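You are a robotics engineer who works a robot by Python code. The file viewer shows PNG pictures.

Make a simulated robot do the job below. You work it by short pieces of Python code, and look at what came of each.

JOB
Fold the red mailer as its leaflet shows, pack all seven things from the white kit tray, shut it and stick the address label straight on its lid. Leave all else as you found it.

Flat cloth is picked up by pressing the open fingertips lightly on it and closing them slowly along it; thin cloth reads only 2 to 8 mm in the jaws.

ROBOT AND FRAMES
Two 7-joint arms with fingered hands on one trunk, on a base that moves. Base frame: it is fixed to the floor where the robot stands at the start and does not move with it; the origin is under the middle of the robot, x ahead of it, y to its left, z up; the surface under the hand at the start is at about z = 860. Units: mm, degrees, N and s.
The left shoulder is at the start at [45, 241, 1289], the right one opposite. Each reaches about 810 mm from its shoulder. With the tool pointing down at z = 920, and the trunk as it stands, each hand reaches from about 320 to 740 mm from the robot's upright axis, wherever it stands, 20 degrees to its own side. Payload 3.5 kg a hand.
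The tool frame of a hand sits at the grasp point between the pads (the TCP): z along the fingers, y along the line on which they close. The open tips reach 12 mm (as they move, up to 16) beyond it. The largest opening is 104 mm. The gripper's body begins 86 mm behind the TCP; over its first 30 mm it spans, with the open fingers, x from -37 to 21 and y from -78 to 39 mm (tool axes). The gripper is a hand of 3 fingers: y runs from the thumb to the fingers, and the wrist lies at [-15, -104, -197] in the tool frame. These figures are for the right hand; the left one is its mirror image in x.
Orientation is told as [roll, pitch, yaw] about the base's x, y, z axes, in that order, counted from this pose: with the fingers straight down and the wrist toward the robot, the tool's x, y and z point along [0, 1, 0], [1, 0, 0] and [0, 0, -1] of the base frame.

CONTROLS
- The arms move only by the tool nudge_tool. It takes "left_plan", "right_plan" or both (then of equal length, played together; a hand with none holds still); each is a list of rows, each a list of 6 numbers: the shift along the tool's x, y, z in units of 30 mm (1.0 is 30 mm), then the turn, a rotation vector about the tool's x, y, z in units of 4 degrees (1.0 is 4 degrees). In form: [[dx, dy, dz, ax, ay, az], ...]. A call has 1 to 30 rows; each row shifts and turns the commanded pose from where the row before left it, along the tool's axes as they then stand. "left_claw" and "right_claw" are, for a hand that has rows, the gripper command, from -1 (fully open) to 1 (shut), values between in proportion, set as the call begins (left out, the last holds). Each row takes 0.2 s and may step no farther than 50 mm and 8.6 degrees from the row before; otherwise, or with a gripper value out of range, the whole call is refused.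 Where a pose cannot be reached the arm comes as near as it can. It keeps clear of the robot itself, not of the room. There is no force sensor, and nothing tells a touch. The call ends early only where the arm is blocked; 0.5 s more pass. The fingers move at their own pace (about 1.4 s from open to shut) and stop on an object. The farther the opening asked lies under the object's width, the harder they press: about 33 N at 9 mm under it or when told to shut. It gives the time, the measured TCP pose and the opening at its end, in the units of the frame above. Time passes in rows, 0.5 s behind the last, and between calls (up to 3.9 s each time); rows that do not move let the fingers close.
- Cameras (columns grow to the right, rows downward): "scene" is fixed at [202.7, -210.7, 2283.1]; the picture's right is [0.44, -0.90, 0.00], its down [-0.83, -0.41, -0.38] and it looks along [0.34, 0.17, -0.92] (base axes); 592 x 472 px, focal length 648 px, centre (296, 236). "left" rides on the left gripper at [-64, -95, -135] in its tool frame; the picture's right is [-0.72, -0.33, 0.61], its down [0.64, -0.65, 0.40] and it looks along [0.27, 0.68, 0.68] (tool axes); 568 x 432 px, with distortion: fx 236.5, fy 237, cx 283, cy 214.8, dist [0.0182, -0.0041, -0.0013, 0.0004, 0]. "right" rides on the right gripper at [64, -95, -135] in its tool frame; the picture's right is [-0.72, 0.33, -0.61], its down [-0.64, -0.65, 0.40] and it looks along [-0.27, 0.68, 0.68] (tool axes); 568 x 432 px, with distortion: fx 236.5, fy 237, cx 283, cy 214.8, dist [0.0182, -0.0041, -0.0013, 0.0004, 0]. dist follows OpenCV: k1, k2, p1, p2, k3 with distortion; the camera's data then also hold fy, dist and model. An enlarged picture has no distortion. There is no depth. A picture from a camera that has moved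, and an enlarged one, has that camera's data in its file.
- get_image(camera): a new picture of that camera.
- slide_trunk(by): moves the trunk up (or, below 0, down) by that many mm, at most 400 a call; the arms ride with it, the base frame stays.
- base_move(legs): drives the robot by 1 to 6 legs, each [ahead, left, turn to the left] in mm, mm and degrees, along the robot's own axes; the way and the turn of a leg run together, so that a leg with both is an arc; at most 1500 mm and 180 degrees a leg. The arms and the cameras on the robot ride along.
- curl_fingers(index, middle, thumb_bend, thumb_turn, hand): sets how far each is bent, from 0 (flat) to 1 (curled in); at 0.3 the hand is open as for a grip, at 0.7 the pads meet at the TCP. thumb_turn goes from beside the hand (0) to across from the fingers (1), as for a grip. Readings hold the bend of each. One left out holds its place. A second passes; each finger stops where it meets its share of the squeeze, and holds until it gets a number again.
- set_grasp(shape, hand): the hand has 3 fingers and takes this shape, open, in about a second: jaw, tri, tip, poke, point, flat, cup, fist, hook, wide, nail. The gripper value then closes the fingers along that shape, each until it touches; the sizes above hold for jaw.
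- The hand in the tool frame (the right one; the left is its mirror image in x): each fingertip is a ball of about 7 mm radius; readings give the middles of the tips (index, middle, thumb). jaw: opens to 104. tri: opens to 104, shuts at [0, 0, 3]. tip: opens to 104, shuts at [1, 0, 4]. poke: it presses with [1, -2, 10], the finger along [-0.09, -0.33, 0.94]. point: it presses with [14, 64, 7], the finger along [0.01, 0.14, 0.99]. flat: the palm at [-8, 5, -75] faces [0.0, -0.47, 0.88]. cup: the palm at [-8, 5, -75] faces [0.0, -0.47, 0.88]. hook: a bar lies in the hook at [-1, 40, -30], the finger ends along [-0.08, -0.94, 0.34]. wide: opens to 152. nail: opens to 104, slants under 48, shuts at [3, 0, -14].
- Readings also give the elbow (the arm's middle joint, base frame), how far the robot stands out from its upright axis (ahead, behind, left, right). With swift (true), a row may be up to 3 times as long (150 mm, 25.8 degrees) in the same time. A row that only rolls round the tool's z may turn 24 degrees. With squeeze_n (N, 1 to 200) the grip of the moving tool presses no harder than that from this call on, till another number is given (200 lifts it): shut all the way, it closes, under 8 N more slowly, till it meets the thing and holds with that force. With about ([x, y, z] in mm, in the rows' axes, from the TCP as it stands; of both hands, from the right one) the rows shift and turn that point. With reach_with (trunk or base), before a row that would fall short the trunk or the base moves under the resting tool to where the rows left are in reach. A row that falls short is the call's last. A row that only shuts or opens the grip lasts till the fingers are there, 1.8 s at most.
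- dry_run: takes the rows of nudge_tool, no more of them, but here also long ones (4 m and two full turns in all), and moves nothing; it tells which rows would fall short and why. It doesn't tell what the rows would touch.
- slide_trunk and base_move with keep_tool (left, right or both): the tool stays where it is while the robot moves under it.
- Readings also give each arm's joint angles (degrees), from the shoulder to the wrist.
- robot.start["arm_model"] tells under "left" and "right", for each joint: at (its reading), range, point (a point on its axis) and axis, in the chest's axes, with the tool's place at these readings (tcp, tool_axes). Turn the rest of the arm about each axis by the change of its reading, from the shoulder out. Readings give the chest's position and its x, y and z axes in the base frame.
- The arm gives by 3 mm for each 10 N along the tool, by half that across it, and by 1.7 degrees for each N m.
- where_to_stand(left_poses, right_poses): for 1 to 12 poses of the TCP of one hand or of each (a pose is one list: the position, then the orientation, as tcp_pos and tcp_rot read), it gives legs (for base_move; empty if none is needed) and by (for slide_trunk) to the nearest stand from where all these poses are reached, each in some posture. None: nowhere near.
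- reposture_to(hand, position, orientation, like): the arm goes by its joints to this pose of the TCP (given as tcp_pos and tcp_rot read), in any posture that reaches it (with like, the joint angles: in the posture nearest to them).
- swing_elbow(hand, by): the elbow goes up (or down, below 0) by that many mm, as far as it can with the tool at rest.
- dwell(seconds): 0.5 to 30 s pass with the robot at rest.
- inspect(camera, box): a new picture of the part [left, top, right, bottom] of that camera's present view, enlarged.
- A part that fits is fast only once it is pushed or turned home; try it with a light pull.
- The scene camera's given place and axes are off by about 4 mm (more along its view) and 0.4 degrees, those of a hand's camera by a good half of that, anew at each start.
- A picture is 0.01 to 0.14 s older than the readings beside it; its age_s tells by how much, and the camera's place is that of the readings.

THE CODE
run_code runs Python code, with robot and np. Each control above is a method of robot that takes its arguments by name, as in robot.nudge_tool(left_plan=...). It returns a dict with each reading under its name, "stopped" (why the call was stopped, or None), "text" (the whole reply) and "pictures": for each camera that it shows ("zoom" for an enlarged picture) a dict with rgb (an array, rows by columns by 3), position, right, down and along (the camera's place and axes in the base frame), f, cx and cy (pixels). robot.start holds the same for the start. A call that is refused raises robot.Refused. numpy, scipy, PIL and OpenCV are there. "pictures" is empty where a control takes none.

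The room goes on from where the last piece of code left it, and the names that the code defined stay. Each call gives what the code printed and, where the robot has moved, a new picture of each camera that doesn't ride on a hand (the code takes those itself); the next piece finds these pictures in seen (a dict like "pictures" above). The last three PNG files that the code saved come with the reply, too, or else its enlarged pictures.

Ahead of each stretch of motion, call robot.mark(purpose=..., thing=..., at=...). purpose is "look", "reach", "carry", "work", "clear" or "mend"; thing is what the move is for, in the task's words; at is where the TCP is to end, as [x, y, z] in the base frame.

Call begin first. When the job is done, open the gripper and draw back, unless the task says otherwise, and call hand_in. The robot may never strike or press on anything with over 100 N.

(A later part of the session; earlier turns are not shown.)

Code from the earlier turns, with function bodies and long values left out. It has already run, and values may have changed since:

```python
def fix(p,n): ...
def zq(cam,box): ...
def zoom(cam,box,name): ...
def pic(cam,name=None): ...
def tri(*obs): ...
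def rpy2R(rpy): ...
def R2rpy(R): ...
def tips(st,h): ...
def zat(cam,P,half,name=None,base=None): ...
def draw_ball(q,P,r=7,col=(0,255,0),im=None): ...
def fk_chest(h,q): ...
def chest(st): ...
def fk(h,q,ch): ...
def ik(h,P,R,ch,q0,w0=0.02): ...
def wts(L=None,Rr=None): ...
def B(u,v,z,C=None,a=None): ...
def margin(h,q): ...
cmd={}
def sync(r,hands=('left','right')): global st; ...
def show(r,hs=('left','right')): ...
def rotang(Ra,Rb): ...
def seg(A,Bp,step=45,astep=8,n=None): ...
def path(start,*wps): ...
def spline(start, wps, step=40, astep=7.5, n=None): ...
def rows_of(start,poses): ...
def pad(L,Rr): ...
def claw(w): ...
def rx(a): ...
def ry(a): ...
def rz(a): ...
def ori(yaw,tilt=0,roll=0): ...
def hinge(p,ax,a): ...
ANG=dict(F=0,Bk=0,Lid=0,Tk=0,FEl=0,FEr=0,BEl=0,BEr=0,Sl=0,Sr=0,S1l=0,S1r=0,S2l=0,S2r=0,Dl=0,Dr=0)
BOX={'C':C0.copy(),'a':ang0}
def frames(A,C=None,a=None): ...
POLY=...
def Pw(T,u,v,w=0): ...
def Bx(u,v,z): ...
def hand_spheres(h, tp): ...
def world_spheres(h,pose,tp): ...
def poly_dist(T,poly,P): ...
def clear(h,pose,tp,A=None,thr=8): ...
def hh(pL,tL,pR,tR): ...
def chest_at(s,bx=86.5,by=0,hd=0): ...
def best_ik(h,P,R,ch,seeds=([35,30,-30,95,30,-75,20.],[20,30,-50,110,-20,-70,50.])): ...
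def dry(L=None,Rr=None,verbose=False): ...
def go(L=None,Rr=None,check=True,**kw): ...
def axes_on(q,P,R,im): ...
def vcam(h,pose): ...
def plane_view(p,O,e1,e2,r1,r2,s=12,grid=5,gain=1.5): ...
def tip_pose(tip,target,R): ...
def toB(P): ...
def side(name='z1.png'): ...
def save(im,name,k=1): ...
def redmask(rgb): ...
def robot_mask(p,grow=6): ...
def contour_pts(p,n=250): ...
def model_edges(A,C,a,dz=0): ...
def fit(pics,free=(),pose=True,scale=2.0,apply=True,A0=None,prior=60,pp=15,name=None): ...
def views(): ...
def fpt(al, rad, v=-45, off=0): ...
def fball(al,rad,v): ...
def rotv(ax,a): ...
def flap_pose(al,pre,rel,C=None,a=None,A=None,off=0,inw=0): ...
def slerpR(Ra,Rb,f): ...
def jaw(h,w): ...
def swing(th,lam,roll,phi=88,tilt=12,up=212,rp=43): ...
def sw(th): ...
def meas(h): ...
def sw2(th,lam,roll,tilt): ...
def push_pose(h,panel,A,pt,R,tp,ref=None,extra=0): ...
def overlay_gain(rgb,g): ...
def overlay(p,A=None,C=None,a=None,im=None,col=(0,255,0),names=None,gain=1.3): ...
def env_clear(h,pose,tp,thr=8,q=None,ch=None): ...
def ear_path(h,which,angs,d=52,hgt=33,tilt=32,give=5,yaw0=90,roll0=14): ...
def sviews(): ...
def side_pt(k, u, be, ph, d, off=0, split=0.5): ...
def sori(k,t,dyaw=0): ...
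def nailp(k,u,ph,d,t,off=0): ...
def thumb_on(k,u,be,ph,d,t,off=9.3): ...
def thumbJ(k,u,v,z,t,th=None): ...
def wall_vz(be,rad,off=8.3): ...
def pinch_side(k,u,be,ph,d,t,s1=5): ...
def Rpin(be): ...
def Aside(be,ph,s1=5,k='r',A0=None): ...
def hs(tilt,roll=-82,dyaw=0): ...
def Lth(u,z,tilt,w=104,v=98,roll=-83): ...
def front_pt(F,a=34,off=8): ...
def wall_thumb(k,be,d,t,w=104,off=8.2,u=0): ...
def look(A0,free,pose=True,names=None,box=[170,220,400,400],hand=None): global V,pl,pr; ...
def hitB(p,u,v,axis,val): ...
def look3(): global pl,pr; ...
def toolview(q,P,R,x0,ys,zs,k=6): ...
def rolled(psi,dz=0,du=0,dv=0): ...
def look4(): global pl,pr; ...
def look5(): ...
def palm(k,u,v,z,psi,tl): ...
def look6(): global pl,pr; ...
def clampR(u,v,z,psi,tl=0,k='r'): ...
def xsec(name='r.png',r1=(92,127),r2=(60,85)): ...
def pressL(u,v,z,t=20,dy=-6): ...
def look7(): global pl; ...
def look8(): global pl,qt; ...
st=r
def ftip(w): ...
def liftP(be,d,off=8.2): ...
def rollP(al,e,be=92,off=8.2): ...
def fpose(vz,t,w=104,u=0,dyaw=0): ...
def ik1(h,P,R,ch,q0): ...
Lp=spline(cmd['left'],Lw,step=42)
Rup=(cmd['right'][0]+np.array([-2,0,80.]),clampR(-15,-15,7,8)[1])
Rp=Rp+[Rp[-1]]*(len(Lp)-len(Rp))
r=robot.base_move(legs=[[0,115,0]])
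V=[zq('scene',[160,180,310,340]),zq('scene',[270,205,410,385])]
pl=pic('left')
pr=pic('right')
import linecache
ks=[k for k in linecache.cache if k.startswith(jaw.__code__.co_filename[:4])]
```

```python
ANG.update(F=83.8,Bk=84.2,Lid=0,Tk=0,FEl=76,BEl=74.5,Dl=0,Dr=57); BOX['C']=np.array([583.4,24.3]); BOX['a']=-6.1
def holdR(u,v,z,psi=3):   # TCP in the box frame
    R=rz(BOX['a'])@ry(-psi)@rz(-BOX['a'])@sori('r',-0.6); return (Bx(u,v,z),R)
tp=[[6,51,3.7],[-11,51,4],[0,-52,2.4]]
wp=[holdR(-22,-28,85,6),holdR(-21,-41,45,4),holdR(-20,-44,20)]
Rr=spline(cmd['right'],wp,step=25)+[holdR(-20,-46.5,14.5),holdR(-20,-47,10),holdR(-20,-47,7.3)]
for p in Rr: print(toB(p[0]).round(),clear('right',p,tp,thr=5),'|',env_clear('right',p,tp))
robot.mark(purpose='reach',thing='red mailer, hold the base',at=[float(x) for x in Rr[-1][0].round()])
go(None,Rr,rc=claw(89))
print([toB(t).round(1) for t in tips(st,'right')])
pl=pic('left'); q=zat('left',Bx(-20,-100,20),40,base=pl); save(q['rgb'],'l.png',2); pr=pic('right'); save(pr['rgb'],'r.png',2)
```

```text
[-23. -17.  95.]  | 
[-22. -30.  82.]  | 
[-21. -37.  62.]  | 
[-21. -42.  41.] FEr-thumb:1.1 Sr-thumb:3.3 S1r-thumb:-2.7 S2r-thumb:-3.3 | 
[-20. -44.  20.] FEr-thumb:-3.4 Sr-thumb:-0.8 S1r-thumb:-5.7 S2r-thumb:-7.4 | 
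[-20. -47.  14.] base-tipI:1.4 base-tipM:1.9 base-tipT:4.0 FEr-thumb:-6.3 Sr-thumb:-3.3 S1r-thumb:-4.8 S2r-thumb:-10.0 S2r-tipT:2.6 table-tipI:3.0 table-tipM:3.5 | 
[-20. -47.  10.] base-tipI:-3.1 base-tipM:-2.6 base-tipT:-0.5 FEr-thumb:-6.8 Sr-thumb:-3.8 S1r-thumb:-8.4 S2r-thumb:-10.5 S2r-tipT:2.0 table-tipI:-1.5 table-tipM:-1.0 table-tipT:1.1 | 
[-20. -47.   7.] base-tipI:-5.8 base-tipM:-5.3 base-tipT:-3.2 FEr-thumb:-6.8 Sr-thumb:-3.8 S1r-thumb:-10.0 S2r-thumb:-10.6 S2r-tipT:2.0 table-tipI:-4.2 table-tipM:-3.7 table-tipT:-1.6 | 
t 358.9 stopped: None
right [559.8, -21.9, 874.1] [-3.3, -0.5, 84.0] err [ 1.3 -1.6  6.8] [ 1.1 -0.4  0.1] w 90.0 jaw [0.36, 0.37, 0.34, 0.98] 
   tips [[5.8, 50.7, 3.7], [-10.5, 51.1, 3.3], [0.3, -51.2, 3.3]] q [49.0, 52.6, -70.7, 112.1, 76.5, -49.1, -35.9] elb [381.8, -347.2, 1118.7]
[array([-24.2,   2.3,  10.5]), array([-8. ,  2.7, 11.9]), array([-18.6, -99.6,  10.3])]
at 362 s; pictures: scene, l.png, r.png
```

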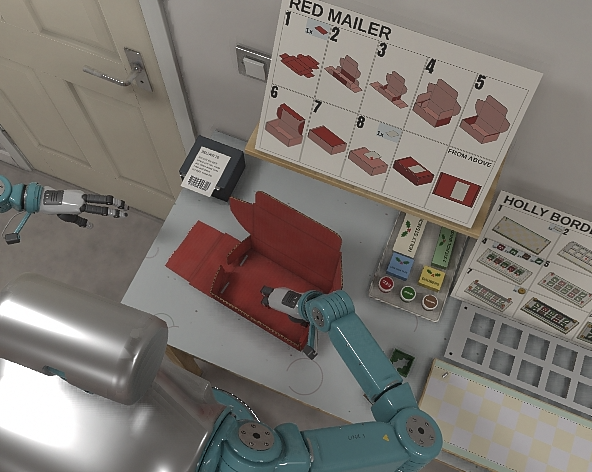

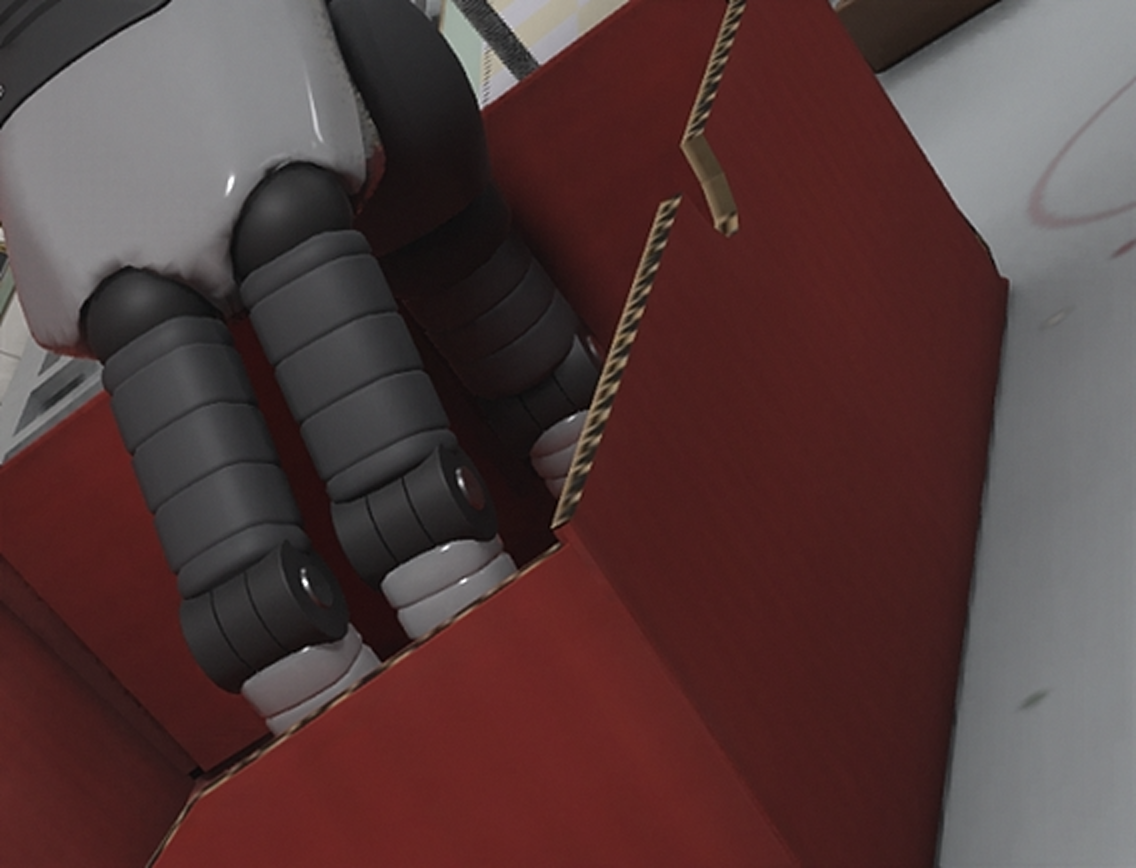

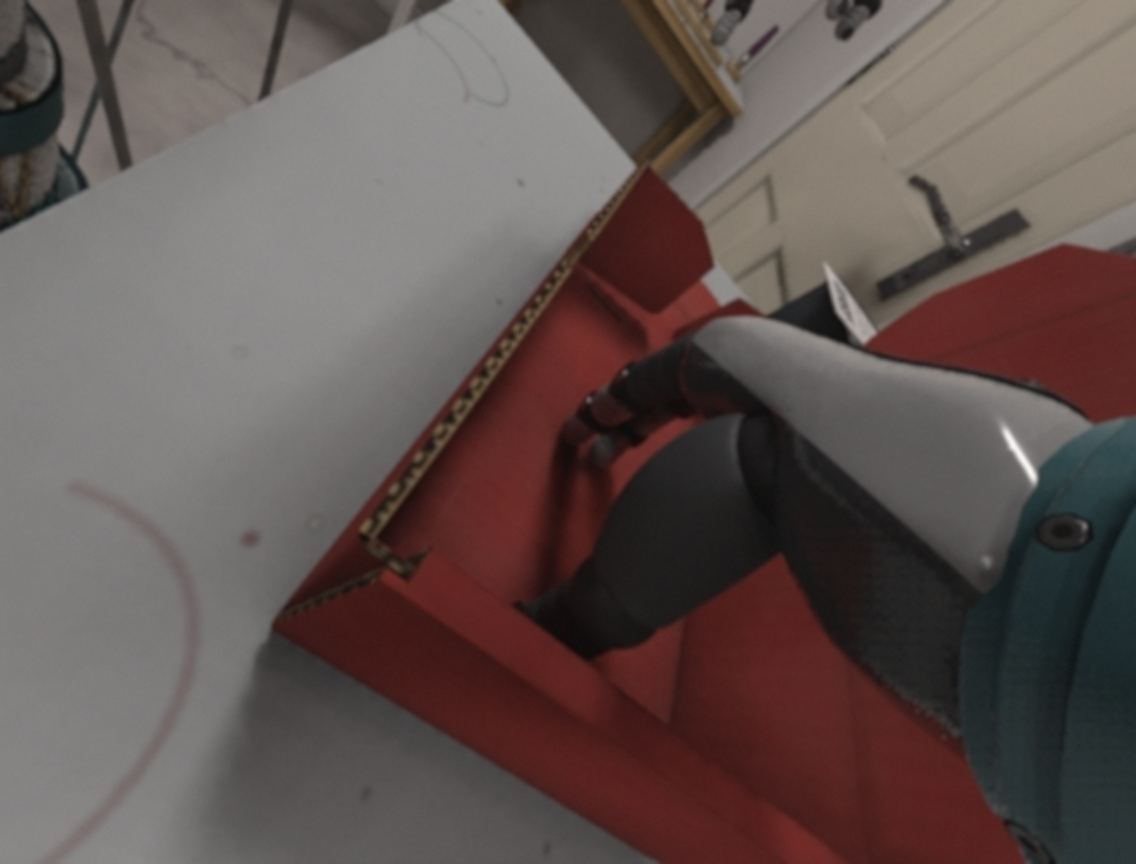

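```python
C0_,a0_=BOX['C'].copy(),BOX['a']; C1_,a1_=np.array([562.,116.5]),-1.5
Rr=[]; N=10
for i in range(1,N+1):
    s=0.5-0.5*np.cos(np.pi*i/N); BOX['C']=C0_+(C1_-C0_)*s; BOX['a']=a0_+(a1_-a0_)*s; Rr.append(holdR(-20,-47,7.6))
pre=fpose((282,-22),45,dyaw=26,u=-10)
Lp=spline(cmd['left'],[(np.array([548,452,900.]),slerpR(cmd['left'][1],pre[1],0.6)),pre],n=N)
for p in Lp: print(toB(p[0]+p[1]@ftip(104)).round(),clear('left',p,jaw('left',104),thr=12),env_clear('left',p,jaw('left',104)))
robot.mark(purpose='work',thing='red mailer, slide the left flap over the edge',at=[float(x) for x in Rr[-1][0].round()])
go(Lp,Rr)
V=[zq('scene',[130,160,290,330]),zq('scene',[230,165,380,345])]
A,C_,a_=fit(V,['F','Bk','FEl','BEl','Sl'],apply=True)
print([toB(t).round(1) for t in tips(st,'right')],[toB(t).round(1) for t in tips(st,'left')])
pl=pic('left'); pr=pic('right')
save(overlay(V[0],ANG),'s.png',2); save(overlay(pl,ANG),'l.png',2)
```

```text
[  3. 269. 141.]  
[  3. 280. 124.]  
[  2. 288. 107.]  
[  1. 293.  89.] table-tipT:4.6 
[ -0. 295.  72.] table-thumb:-6.4 table-tipT:-14.3 
[ -1. 295.  53.] table-thumb:-25.5 table-tipT:-33.3 
[ -3. 294.  35.] table-thumb:-44.8 table-tipT:-52.5 table-cam:6.4 
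[ -5. 292.  16.] table-wrist:3.2 table-tipI:9.2 table-tipM:9.2 table-thumb:-64.4 table-tipT:-72.0 table-cam:-14.4 
[ -7. 288.  -3.] table-wrist:-17.3 table-palm:-5.0 table-finger:6.8 table-tipI:-9.8 table-tipM:-9.8 table-thumb:-84.3 table-tipT:-91.7 table-cam:-35.4 
[-10. 282. -22.] table-wrist:-38.1 table-palm:-25.1 table-finger:-12.5 table-tipI:-29.0 table-tipM:-29.0 table-thumb:-104.4 table-tipT:-111.7 table-cam:-56.6 
t 366.4 stopped: None
left [539.0, 434.7, 800.5] [0.3, -44.8, -65.6] err [ 0.4 -3.5  1.4] [ 0.3 -0.1  0.1] w 94.6 jaw [0.31, 0.3, 0.35, 0.97] 
   tips [[-6.7, 57.3, 2.8], [10.9, 59.1, 4.1], [0.0, -59.9, 1.3]] q [2.8, 38.5, -5.3, 58.2, 131.2, -80.3, -119.0] elb [253.2, 545.1, 1019.6]
right [543.0, 65.6, 872.9] [-3.3, -0.6, 87.9] err [ 2.2 -4.4  5.3] [ 1.2 -0.3 -0.6] w 83.5 jaw [0.37, 0.42, 0.36, 0.98] 
   tips [[6.5, 50.2, 3.6], [-10.8, 42.8, 4.0], [0.0, -53.4, 2.6]] q [50.0, 38.9, -73.4, 112.0, 65.2, -53.8, -24.7] elb [418.4, -289.4, 1087.3]
fit C [552.9  65.5] a -5.33 {'F': np.float64(113.4), 'Bk': np.float64(76.5), 'FEl': np.float64(4.4), 'BEl': np.float64(3.5), 'Sl': np.float64(-28.0)} med 3.15 in 0.44
[array([-19. ,  48.9,   9.5]), array([-1.3, 42.5, 10. ]), array([ -6.7, -54.1,   9.7])] [array([-32.8, 325.9, -21.1]), array([-16.5, 332.8, -20.7]), array([ -68.8,  402.4, -102.6])]
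at 371 s; pictures: scene, s.png, l.png
```

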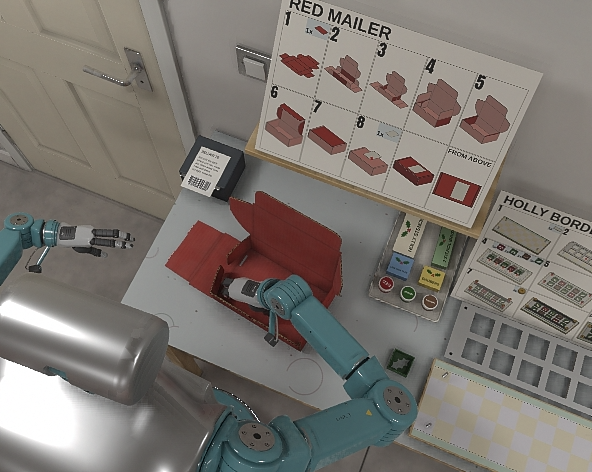

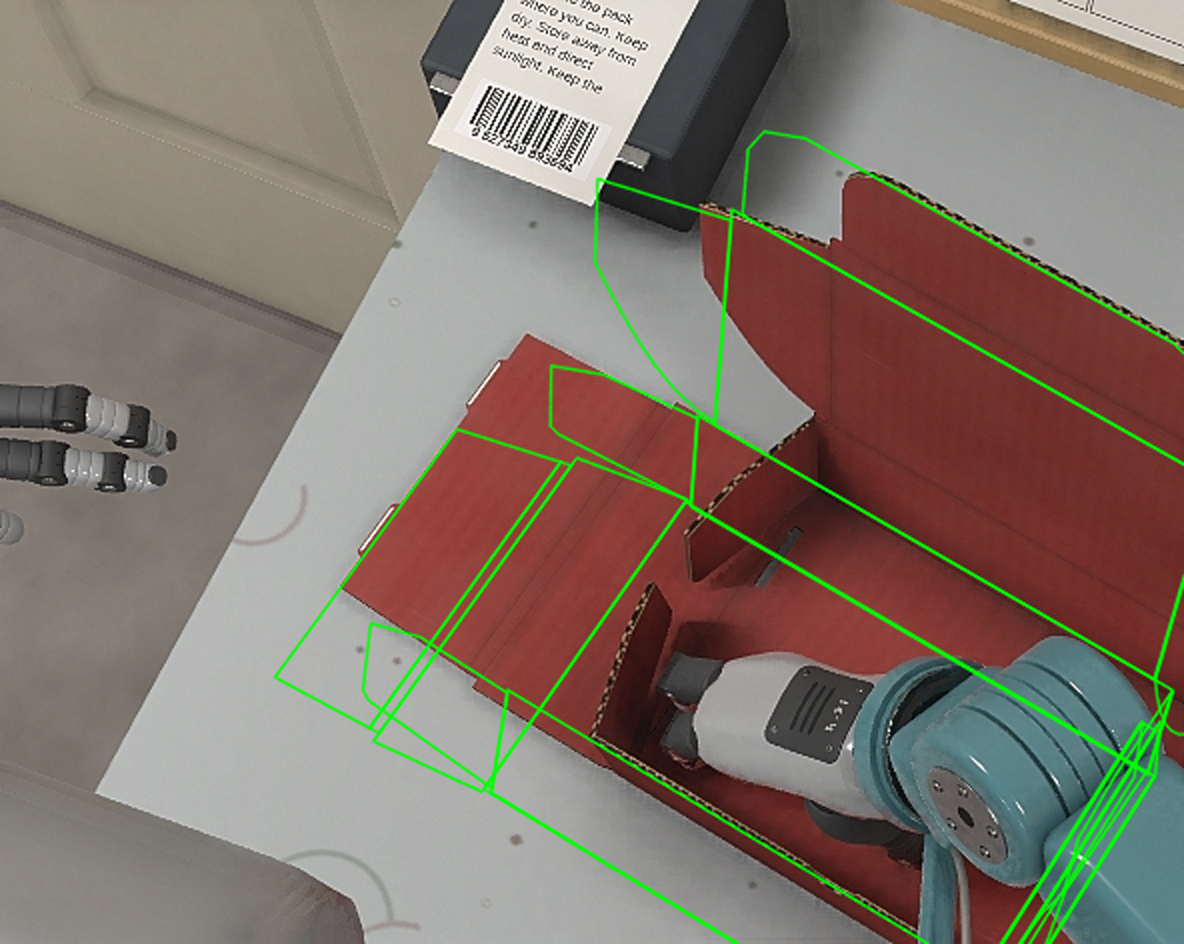

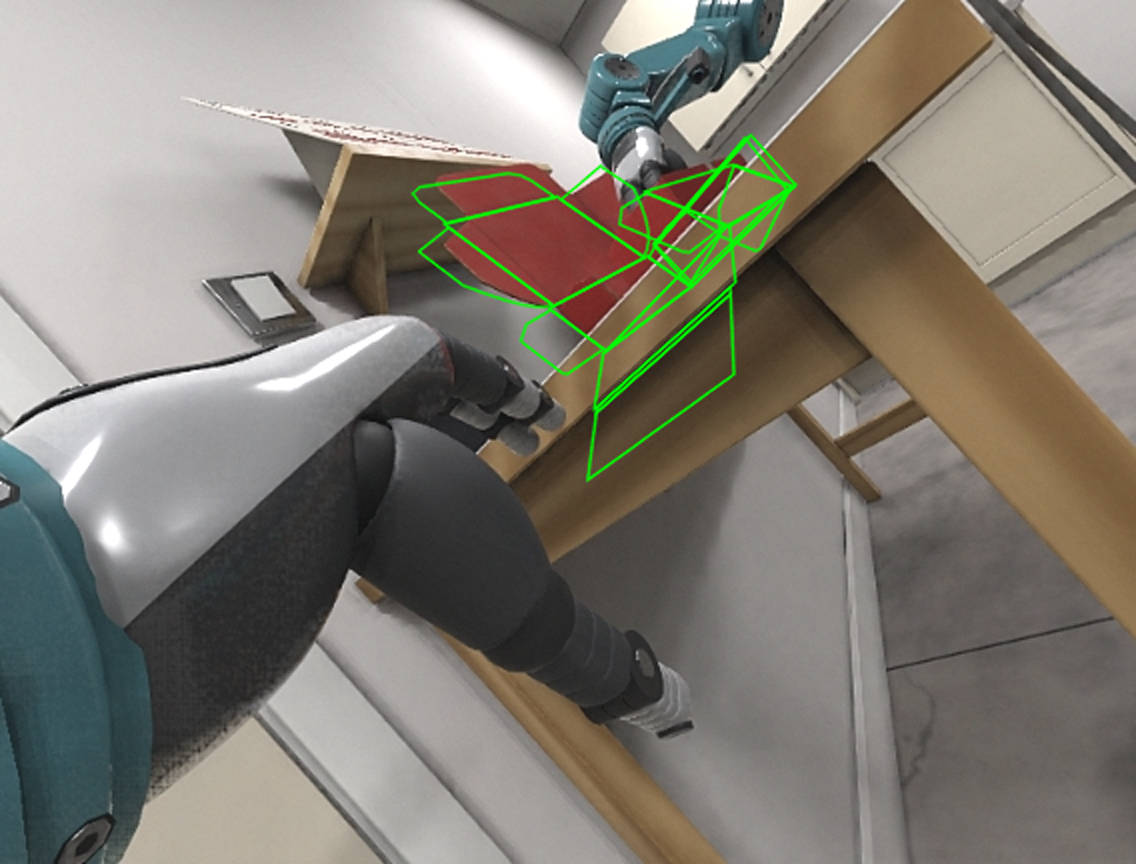

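```python
ANG.update(F=83.8,Bk=84.2,Lid=0,Tk=0,FEl=76,BEl=74.5,Dl=0,Dr=57,Sl=0); BOX['C']=np.array([583.4,24.3]); BOX['a']=-6.1
V=[zq('scene',[160,180,310,340]),zq('scene',[270,205,410,385])]
A,C_,a_=fit(V,['F','Bk','FEl','BEl'],apply=True)
print([toB(t).round(1) for t in tips(st,'right')])
save(overlay(V[1],ANG),'s.png',2)
P0,R0r=cmd['right']
wp=[(P0+[3,-12,40],R0r),(clampR(-25,-20,98,8)),clampR(-15,-100,100,13),clampR(-13,-109,75,14),clampR(-12,-109,46,14)]
Rr=spline(cmd['right'],wp,step=36)
for p in Rr: print(toB(p[0]).round(),clear('right',p,jaw('right',46),thr=7),'|',env_clear('right',p,jaw('right',46)))
print(dry(None,Rr))
```

```text
fit C [582.9  21.5] a -5.53 {'F': np.float64(83.9), 'Bk': np.float64(84.1), 'FEl': np.float64(72.4), 'BEl': np.float64(74.7)} med 0.35 in 0.9
[array([-53.3,  89.8,   9.5]), array([-35.6,  83.4,  10. ]), array([-40.6, -13.3,   9.7])]
[-44.  36.  39.]  | 
[-39.  22.  67.]  | 
[-31.  -1.  93.]  | 
[-26. -28. 101.]  | 
[-22. -64. 102.]  | 
[-18. -95. 102.]  | 
[ -16. -109.   80.]  | 
[ -15. -109.   48.]  | 
True
at 376 s; pictures: scene, s.png
```

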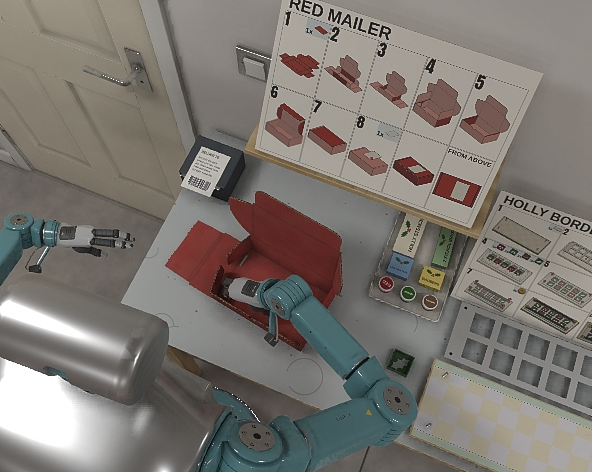

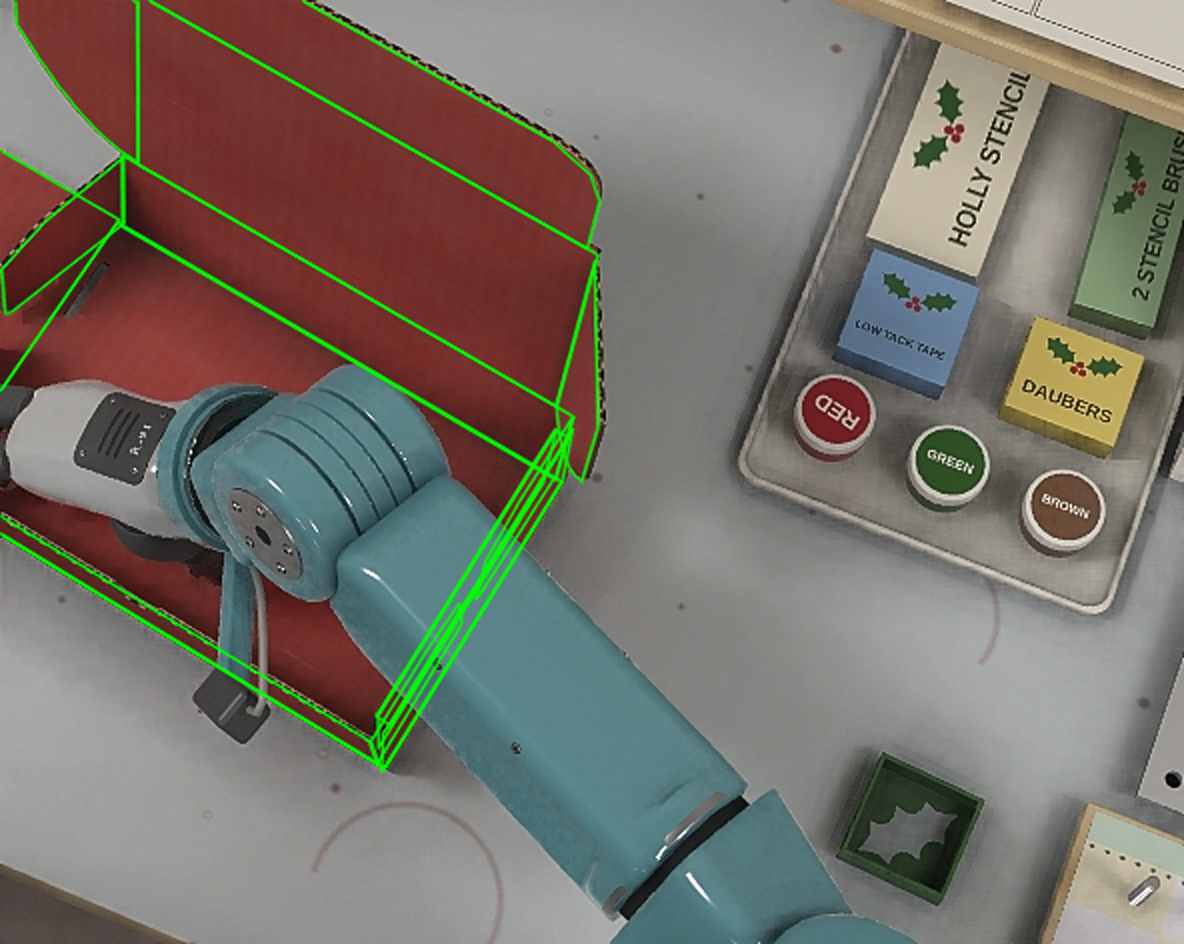

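```python
robot.mark(purpose='mend',thing='red mailer, take it by the right wall',at=[float(x) for x in Rr[-1][0].round()])
go(None,Rr[:1],quiet=True) if False else None
go(None,Rr,rc=claw(44))
go(None,[cmd['right']],rc=1,squeeze_n=10)
V=[zq('scene',[160,180,310,340]),zq('scene',[270,205,410,385])]
A,C_,a_=fit(V,['F','Bk','FEl','BEl'],apply=True)
print([toB(t).round(1) for t in tips(st,'right')])
save(overlay(V[0],ANG),'s.png',2); pr=pic('right'); save(overlay(pr,ANG),'r.png',2)
```

```text
t 379.9 stopped: None
right [559.0, -90.0, 908.2] [-14.0, -0.2, 84.5] err [ 1.2 -4.5 -0.2] [ 0.2 -0.   0. ] w 41.9 jaw [0.53, 0.53, 0.54, 1.0] 
   tips [[5.6, 29.2, 4.5], [-10.5, 28.9, 4.3], [0.5, -29.2, 3.1]] q [46.0, 68.2, -66.6, 122.2, 76.6, -42.2, -43.0] elb [335.1, -393.1, 1163.9]
t 383.0 stopped: None
right [559.1, -89.9, 908.3] [-14.0, -0.2, 84.5] err [ 1.3 -4.4 -0.1] [ 0.2 -0.   0. ] w 3.5 jaw [0.69, 0.7, 0.66, 1.0] 
   tips [[6.2, 5.9, 4.8], [-11.1, 7.0, 3.5], [0.1, -12.6, 2.8]] q [46.0, 68.2, -66.6, 122.2, 76.5, -42.2, -42.9] elb [335.1, -393.1, 1163.9]
fit C [582.1  18.3] a -5.23 {'F': np.float64(84.0), 'Bk': np.float64(84.1), 'FEl': np.float64(66.9), 'BEl': np.float64(74.0)} med 0.35 in 0.87
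[array([ -17.9, -103.9,   42.2]), array([  -1.4, -102.9,   47.6]), array([ -12.5, -122.5,   45.5])]
at 387 s; pictures: scene, s.png, r.png
```

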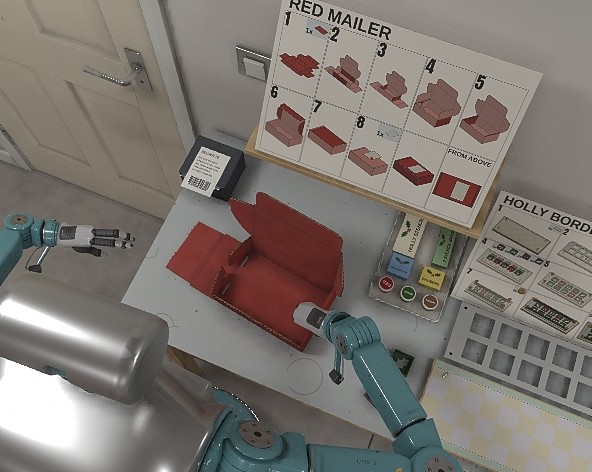

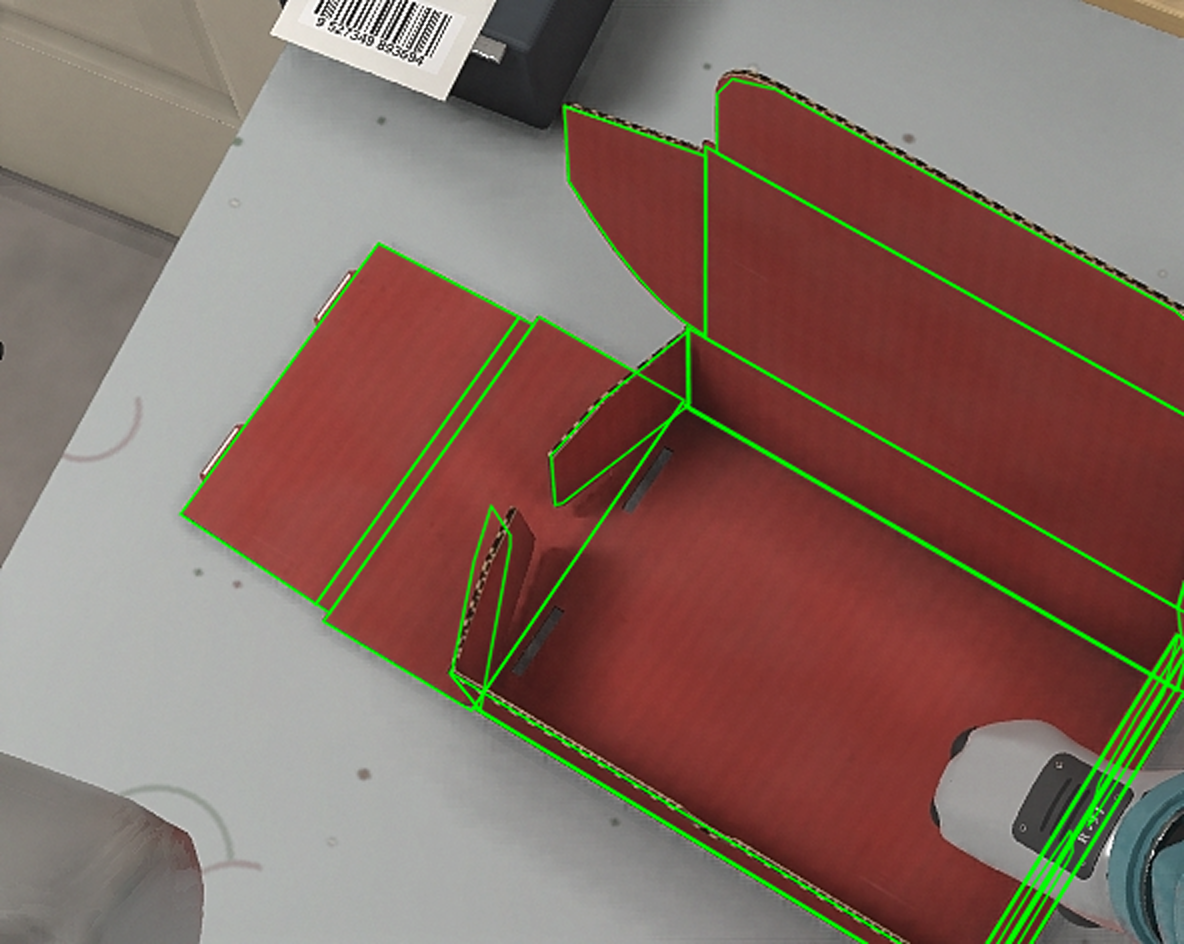

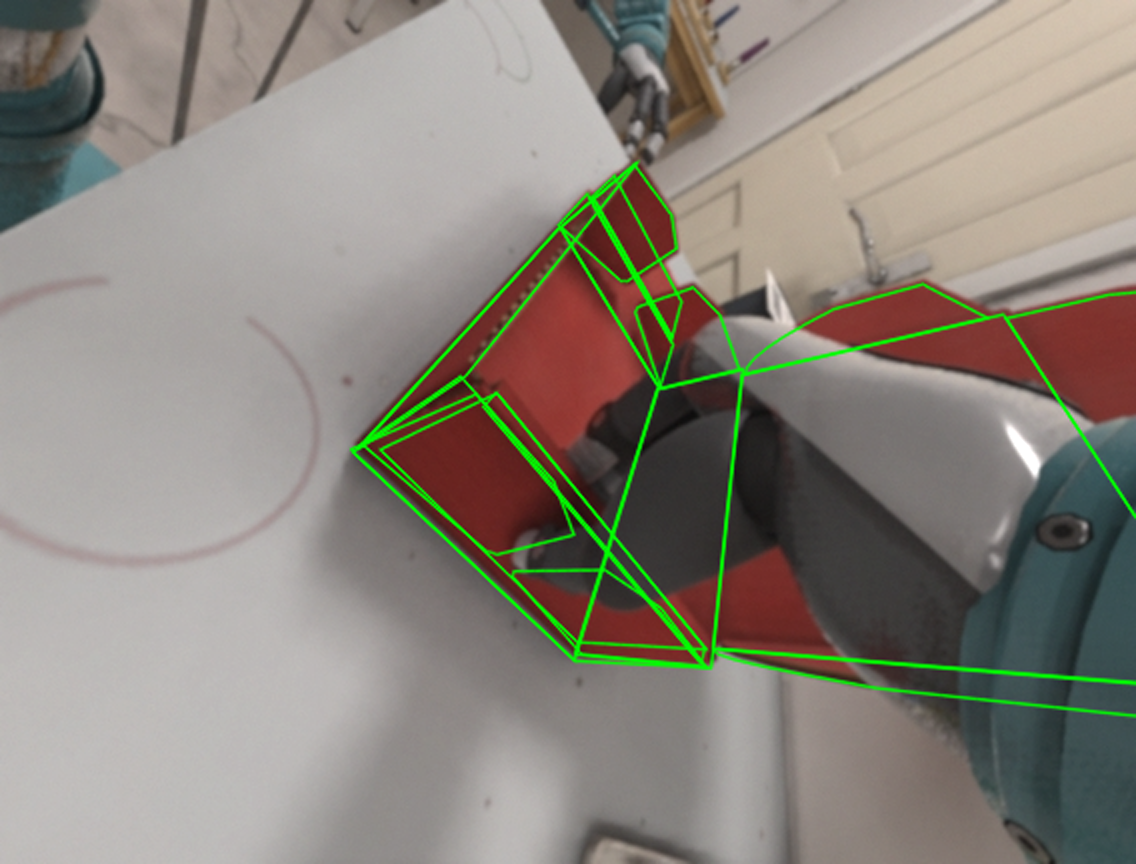

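```python
print(st['robot x, y, heading'],st['chest position'])
sync(st); ANG.update(FEl=76)
C0_,a0_=BOX['C'].copy(),BOX['a']; P0,R0r=cmd['right']; Rr=[]; N=7
for i in range(1,N+1):
    s=0.5-0.5*np.cos(np.pi*i/N); C=C0_+(C1_-C0_)*s; Rz=rz((a1_-a0_)*s)
    Rr.append((np.r_[C,0]+Rz@(P0-np.r_[C0_,0])+[0,0,-0.3],Rz@R0r))
robot.mark(purpose='work',thing='red mailer, slide the left flap over the edge',at=[float(x) for x in Rr[-1][0].round()])
go(None,Rr)
BOX['C']=C1_.copy(); BOX['a']=a1_
V=[zq('scene',[120,150,290,320]),zq('scene',[200,160,360,340])]
A,C_,a_=fit(V,['F','Bk','BEl','Sl'],apply=True)
print([toB(t).round(1) for t in tips(st,'right')],[toB(t).round(1) for t in tips(st,'left')])
pl=pic('left'); pr=pic('right')
save(overlay(V[0],ANG),'s.png',2); save(overlay(pl,ANG),'l.png',2)
```

```text
[180.8, 117.8, 0.3] [211.9, 117.2, 1260.6]
t 389.8 stopped: None
right [544.6, 7.6, 908.7] [-14.0, -0.1, 88.0] err [-1.5  0.6  0.7] [-0.1  0.  -0.2] w 2.4 jaw [0.69, 0.7, 0.66, 1.0] 
   tips [[7.0, 6.3, 5.0], [-11.1, 6.6, 4.8], [1.7, -12.8, 2.1]] q [48.3, 52.6, -69.9, 125.5, 59.2, -51.1, -25.3] elb [382.6, -344.6, 1117.3]
fit C [569.3 114.6] a -6.45 {'F': np.float64(83.8), 'Bk': np.float64(84.4), 'BEl': np.float64(74.1), 'Sl': np.float64(0.2)} med 0.37 in 0.88
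[array([ -18.5, -103.3,   42.2]), array([  -1.1, -101.6,   46.7]), array([ -12.6, -122. ,   46.2])] [array([-49.6, 275.1, -21.1]), array([-33.4, 282.3, -20.7]), array([ -87. ,  350.9, -102.6])]
at 395 s; pictures: scene, s.png, l.png
```

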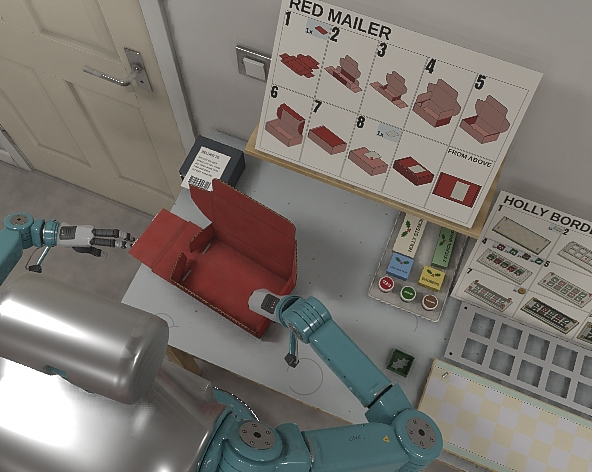

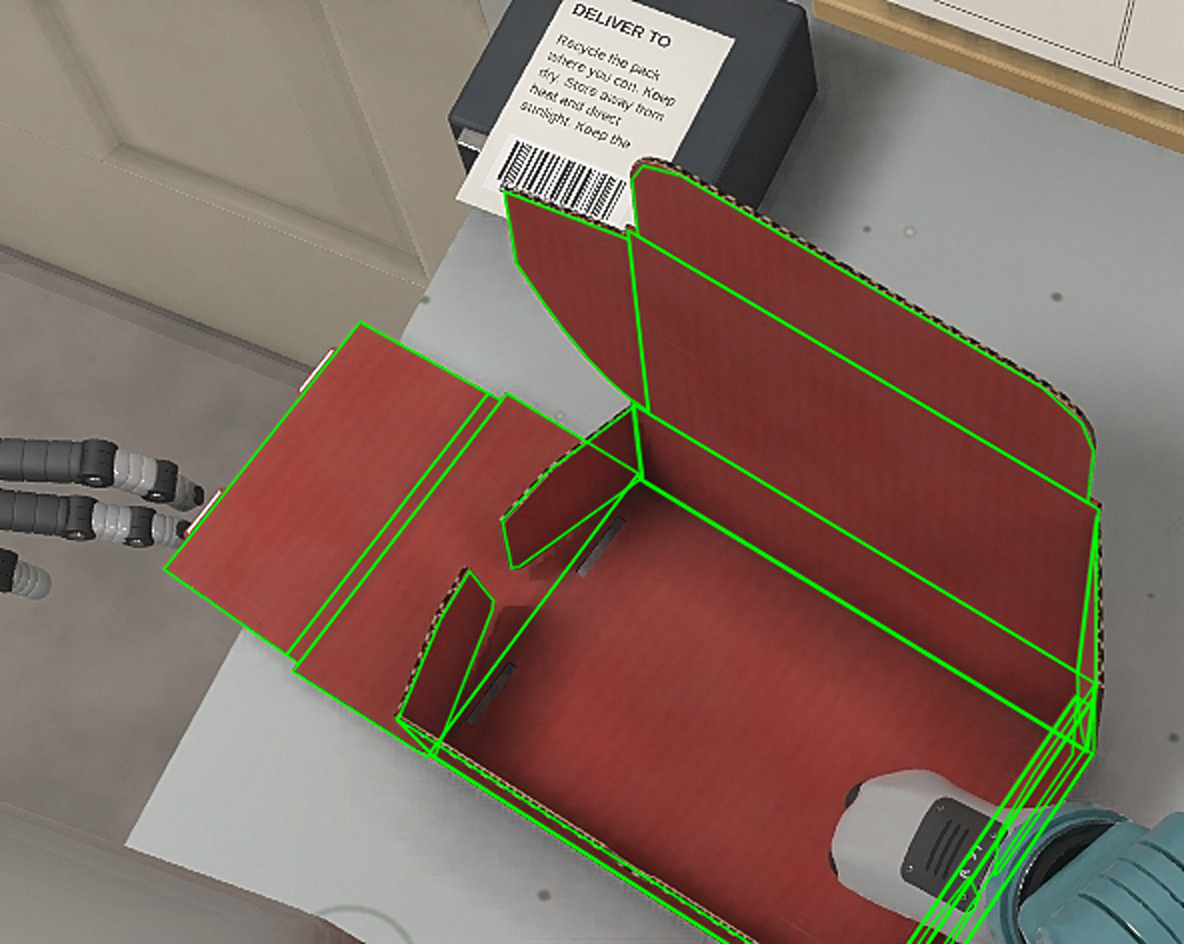

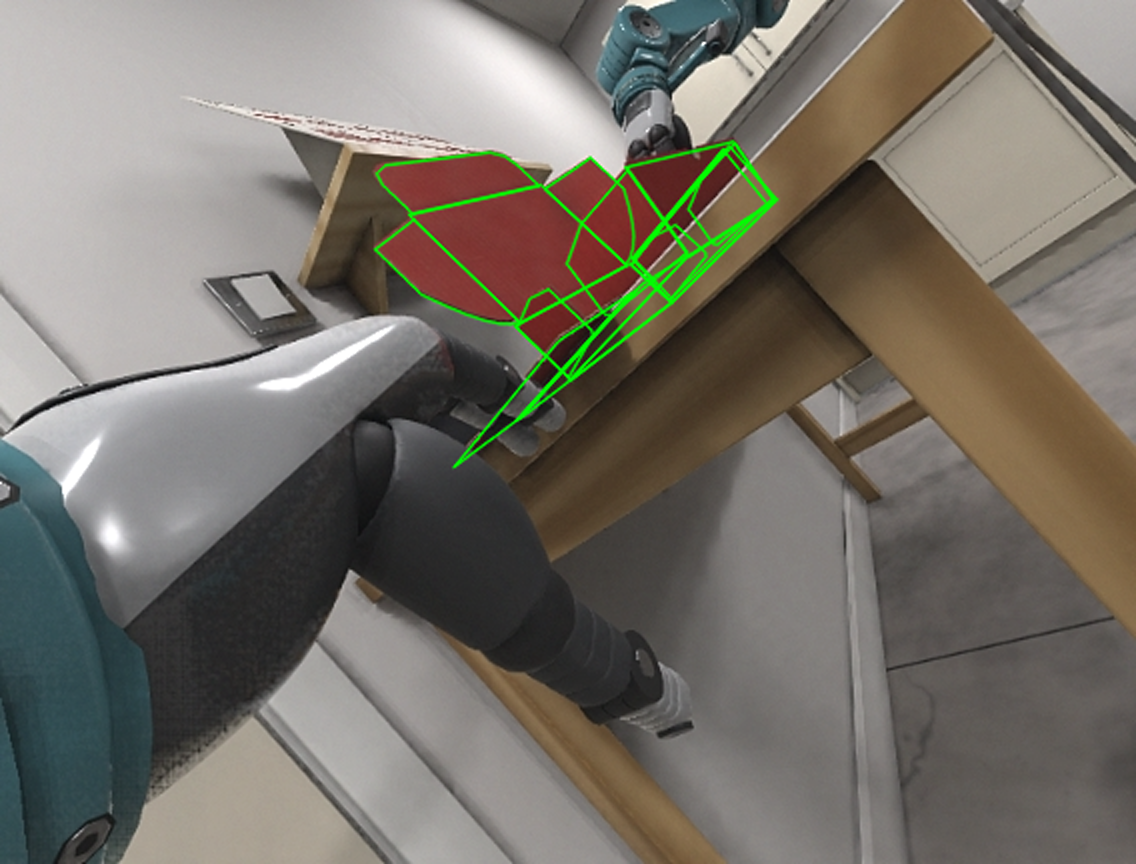

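```python
tp50=[[6,32,4.2],[-11,32,4],[0,-32,3]]
P0,R0r=cmd['right']
wp=[(P0+[0,0,36],R0r),holdR(-8,-70,104,9),holdR(-3,60,106,2),holdR(-2.2,112,92,0),holdR(-2.2,115,60,0)]
Rr=[cmd['right']]+spline(cmd['right'],wp,step=38)
for p in Rr: print(toB(p[0]).round(),clear('right',p,tp50,thr=5),'|',env_clear('right',p,tp50))
DY=28
und=fpose((250,-25),45,dyaw=DY,u=-10)
Lp=[cmd['left']]*(len(Rr)-5)+seg(cmd['left'],und,n=5)
print(clear('left',und,st['left_fingertips'],thr=12).split('table')[0],dry(Lp,Rr),dry(None,Rr+[holdR(-2.2,115,22,0),holdR(-2.2,75,7,0)]))
robot.mark(purpose='reach',thing='red mailer, left ears and left side flap',at=[float(x) for x in Rr[-1][0].round()])
go(Lp,Rr,rc=claw(52),squeeze_n=200)
V=[zq('scene',[120,150,290,320]),zq('scene',[200,160,360,340])]
A,C_,a_=fit(V,['F','Bk','Sl'],apply=True)
print([toB(t).round(1) for t in tips(st,'right')],[toB(t).round(1) for t in tips(st,'left')])
pl=pic('left'); pr=pic('right')
save(overlay(V[0],ANG),'s.png',2); save(overlay(pl,ANG),'l.png',2); save(overlay(pr,ANG,names=['FEl','BEl']),'r.png',2)
```

```text
[ -11. -110.   48.]  | 
[ -11. -110.   85.]  | 
[ -8. -76. 103.]  | 
[ -6. -40. 105.]  | 
[ -5.  -3. 106.]  | 
[ -4.  35. 106.]  | 
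[ -3.  73. 105.]  | 
[ -2. 111.  94.]  | 
[ -2. 115.  60.]  | 
S2l-finger:-5.3  True True
t 401.9 stopped: None
left [567.3, 405.7, 796.1] [0.3, -44.9, -68.5] err [-1.4  1.  -0. ] [ 0.2 -0.2  0.2] w 94.6 jaw [0.31, 0.3, 0.35, 0.97] 
   tips [[-6.7, 57.3, 2.8], [10.9, 59.1, 4.1], [0.0, -59.9, 1.3]] q [10.4, 35.3, -9.5, 54.3, 127.4, -80.6, -117.8] elb [281.2, 528.6, 1010.4]
right [579.2, 230.0, 920.4] [-0.2, 0.6, 83.5] err [-0.8  0.8  0.4] [-0.  -0.2 -0. ] w 52.2 jaw [0.5, 0.5, 0.5, 1.0] 
   tips [[7.0, 32.9, 4.7], [-11.1, 32.3, 3.6], [0.2, -34.3, 2.9]] q [60.3, 7.6, -73.8, 89.9, 60.8, -62.9, -9.9] elb [486.2, -133.3, 1090.7]
fit C [567.8 114.9] a -5.33 {'F': np.float64(83.8), 'Bk': np.float64(84.5), 'Sl': np.float64(0.2)} med 0.41 in 0.86
[array([ -5.7, 148.7,  55.3]), array([ 12.4, 147.7,  56.5]), array([-0.2, 81.4, 57.9])] [array([-14.3, 248.5, -25.5]), array([  2.4, 254.6, -25. ]), array([ -46.3,  326.6, -107.1])]
at 406 s; pictures: scene, s.png, l.png, r.png
```

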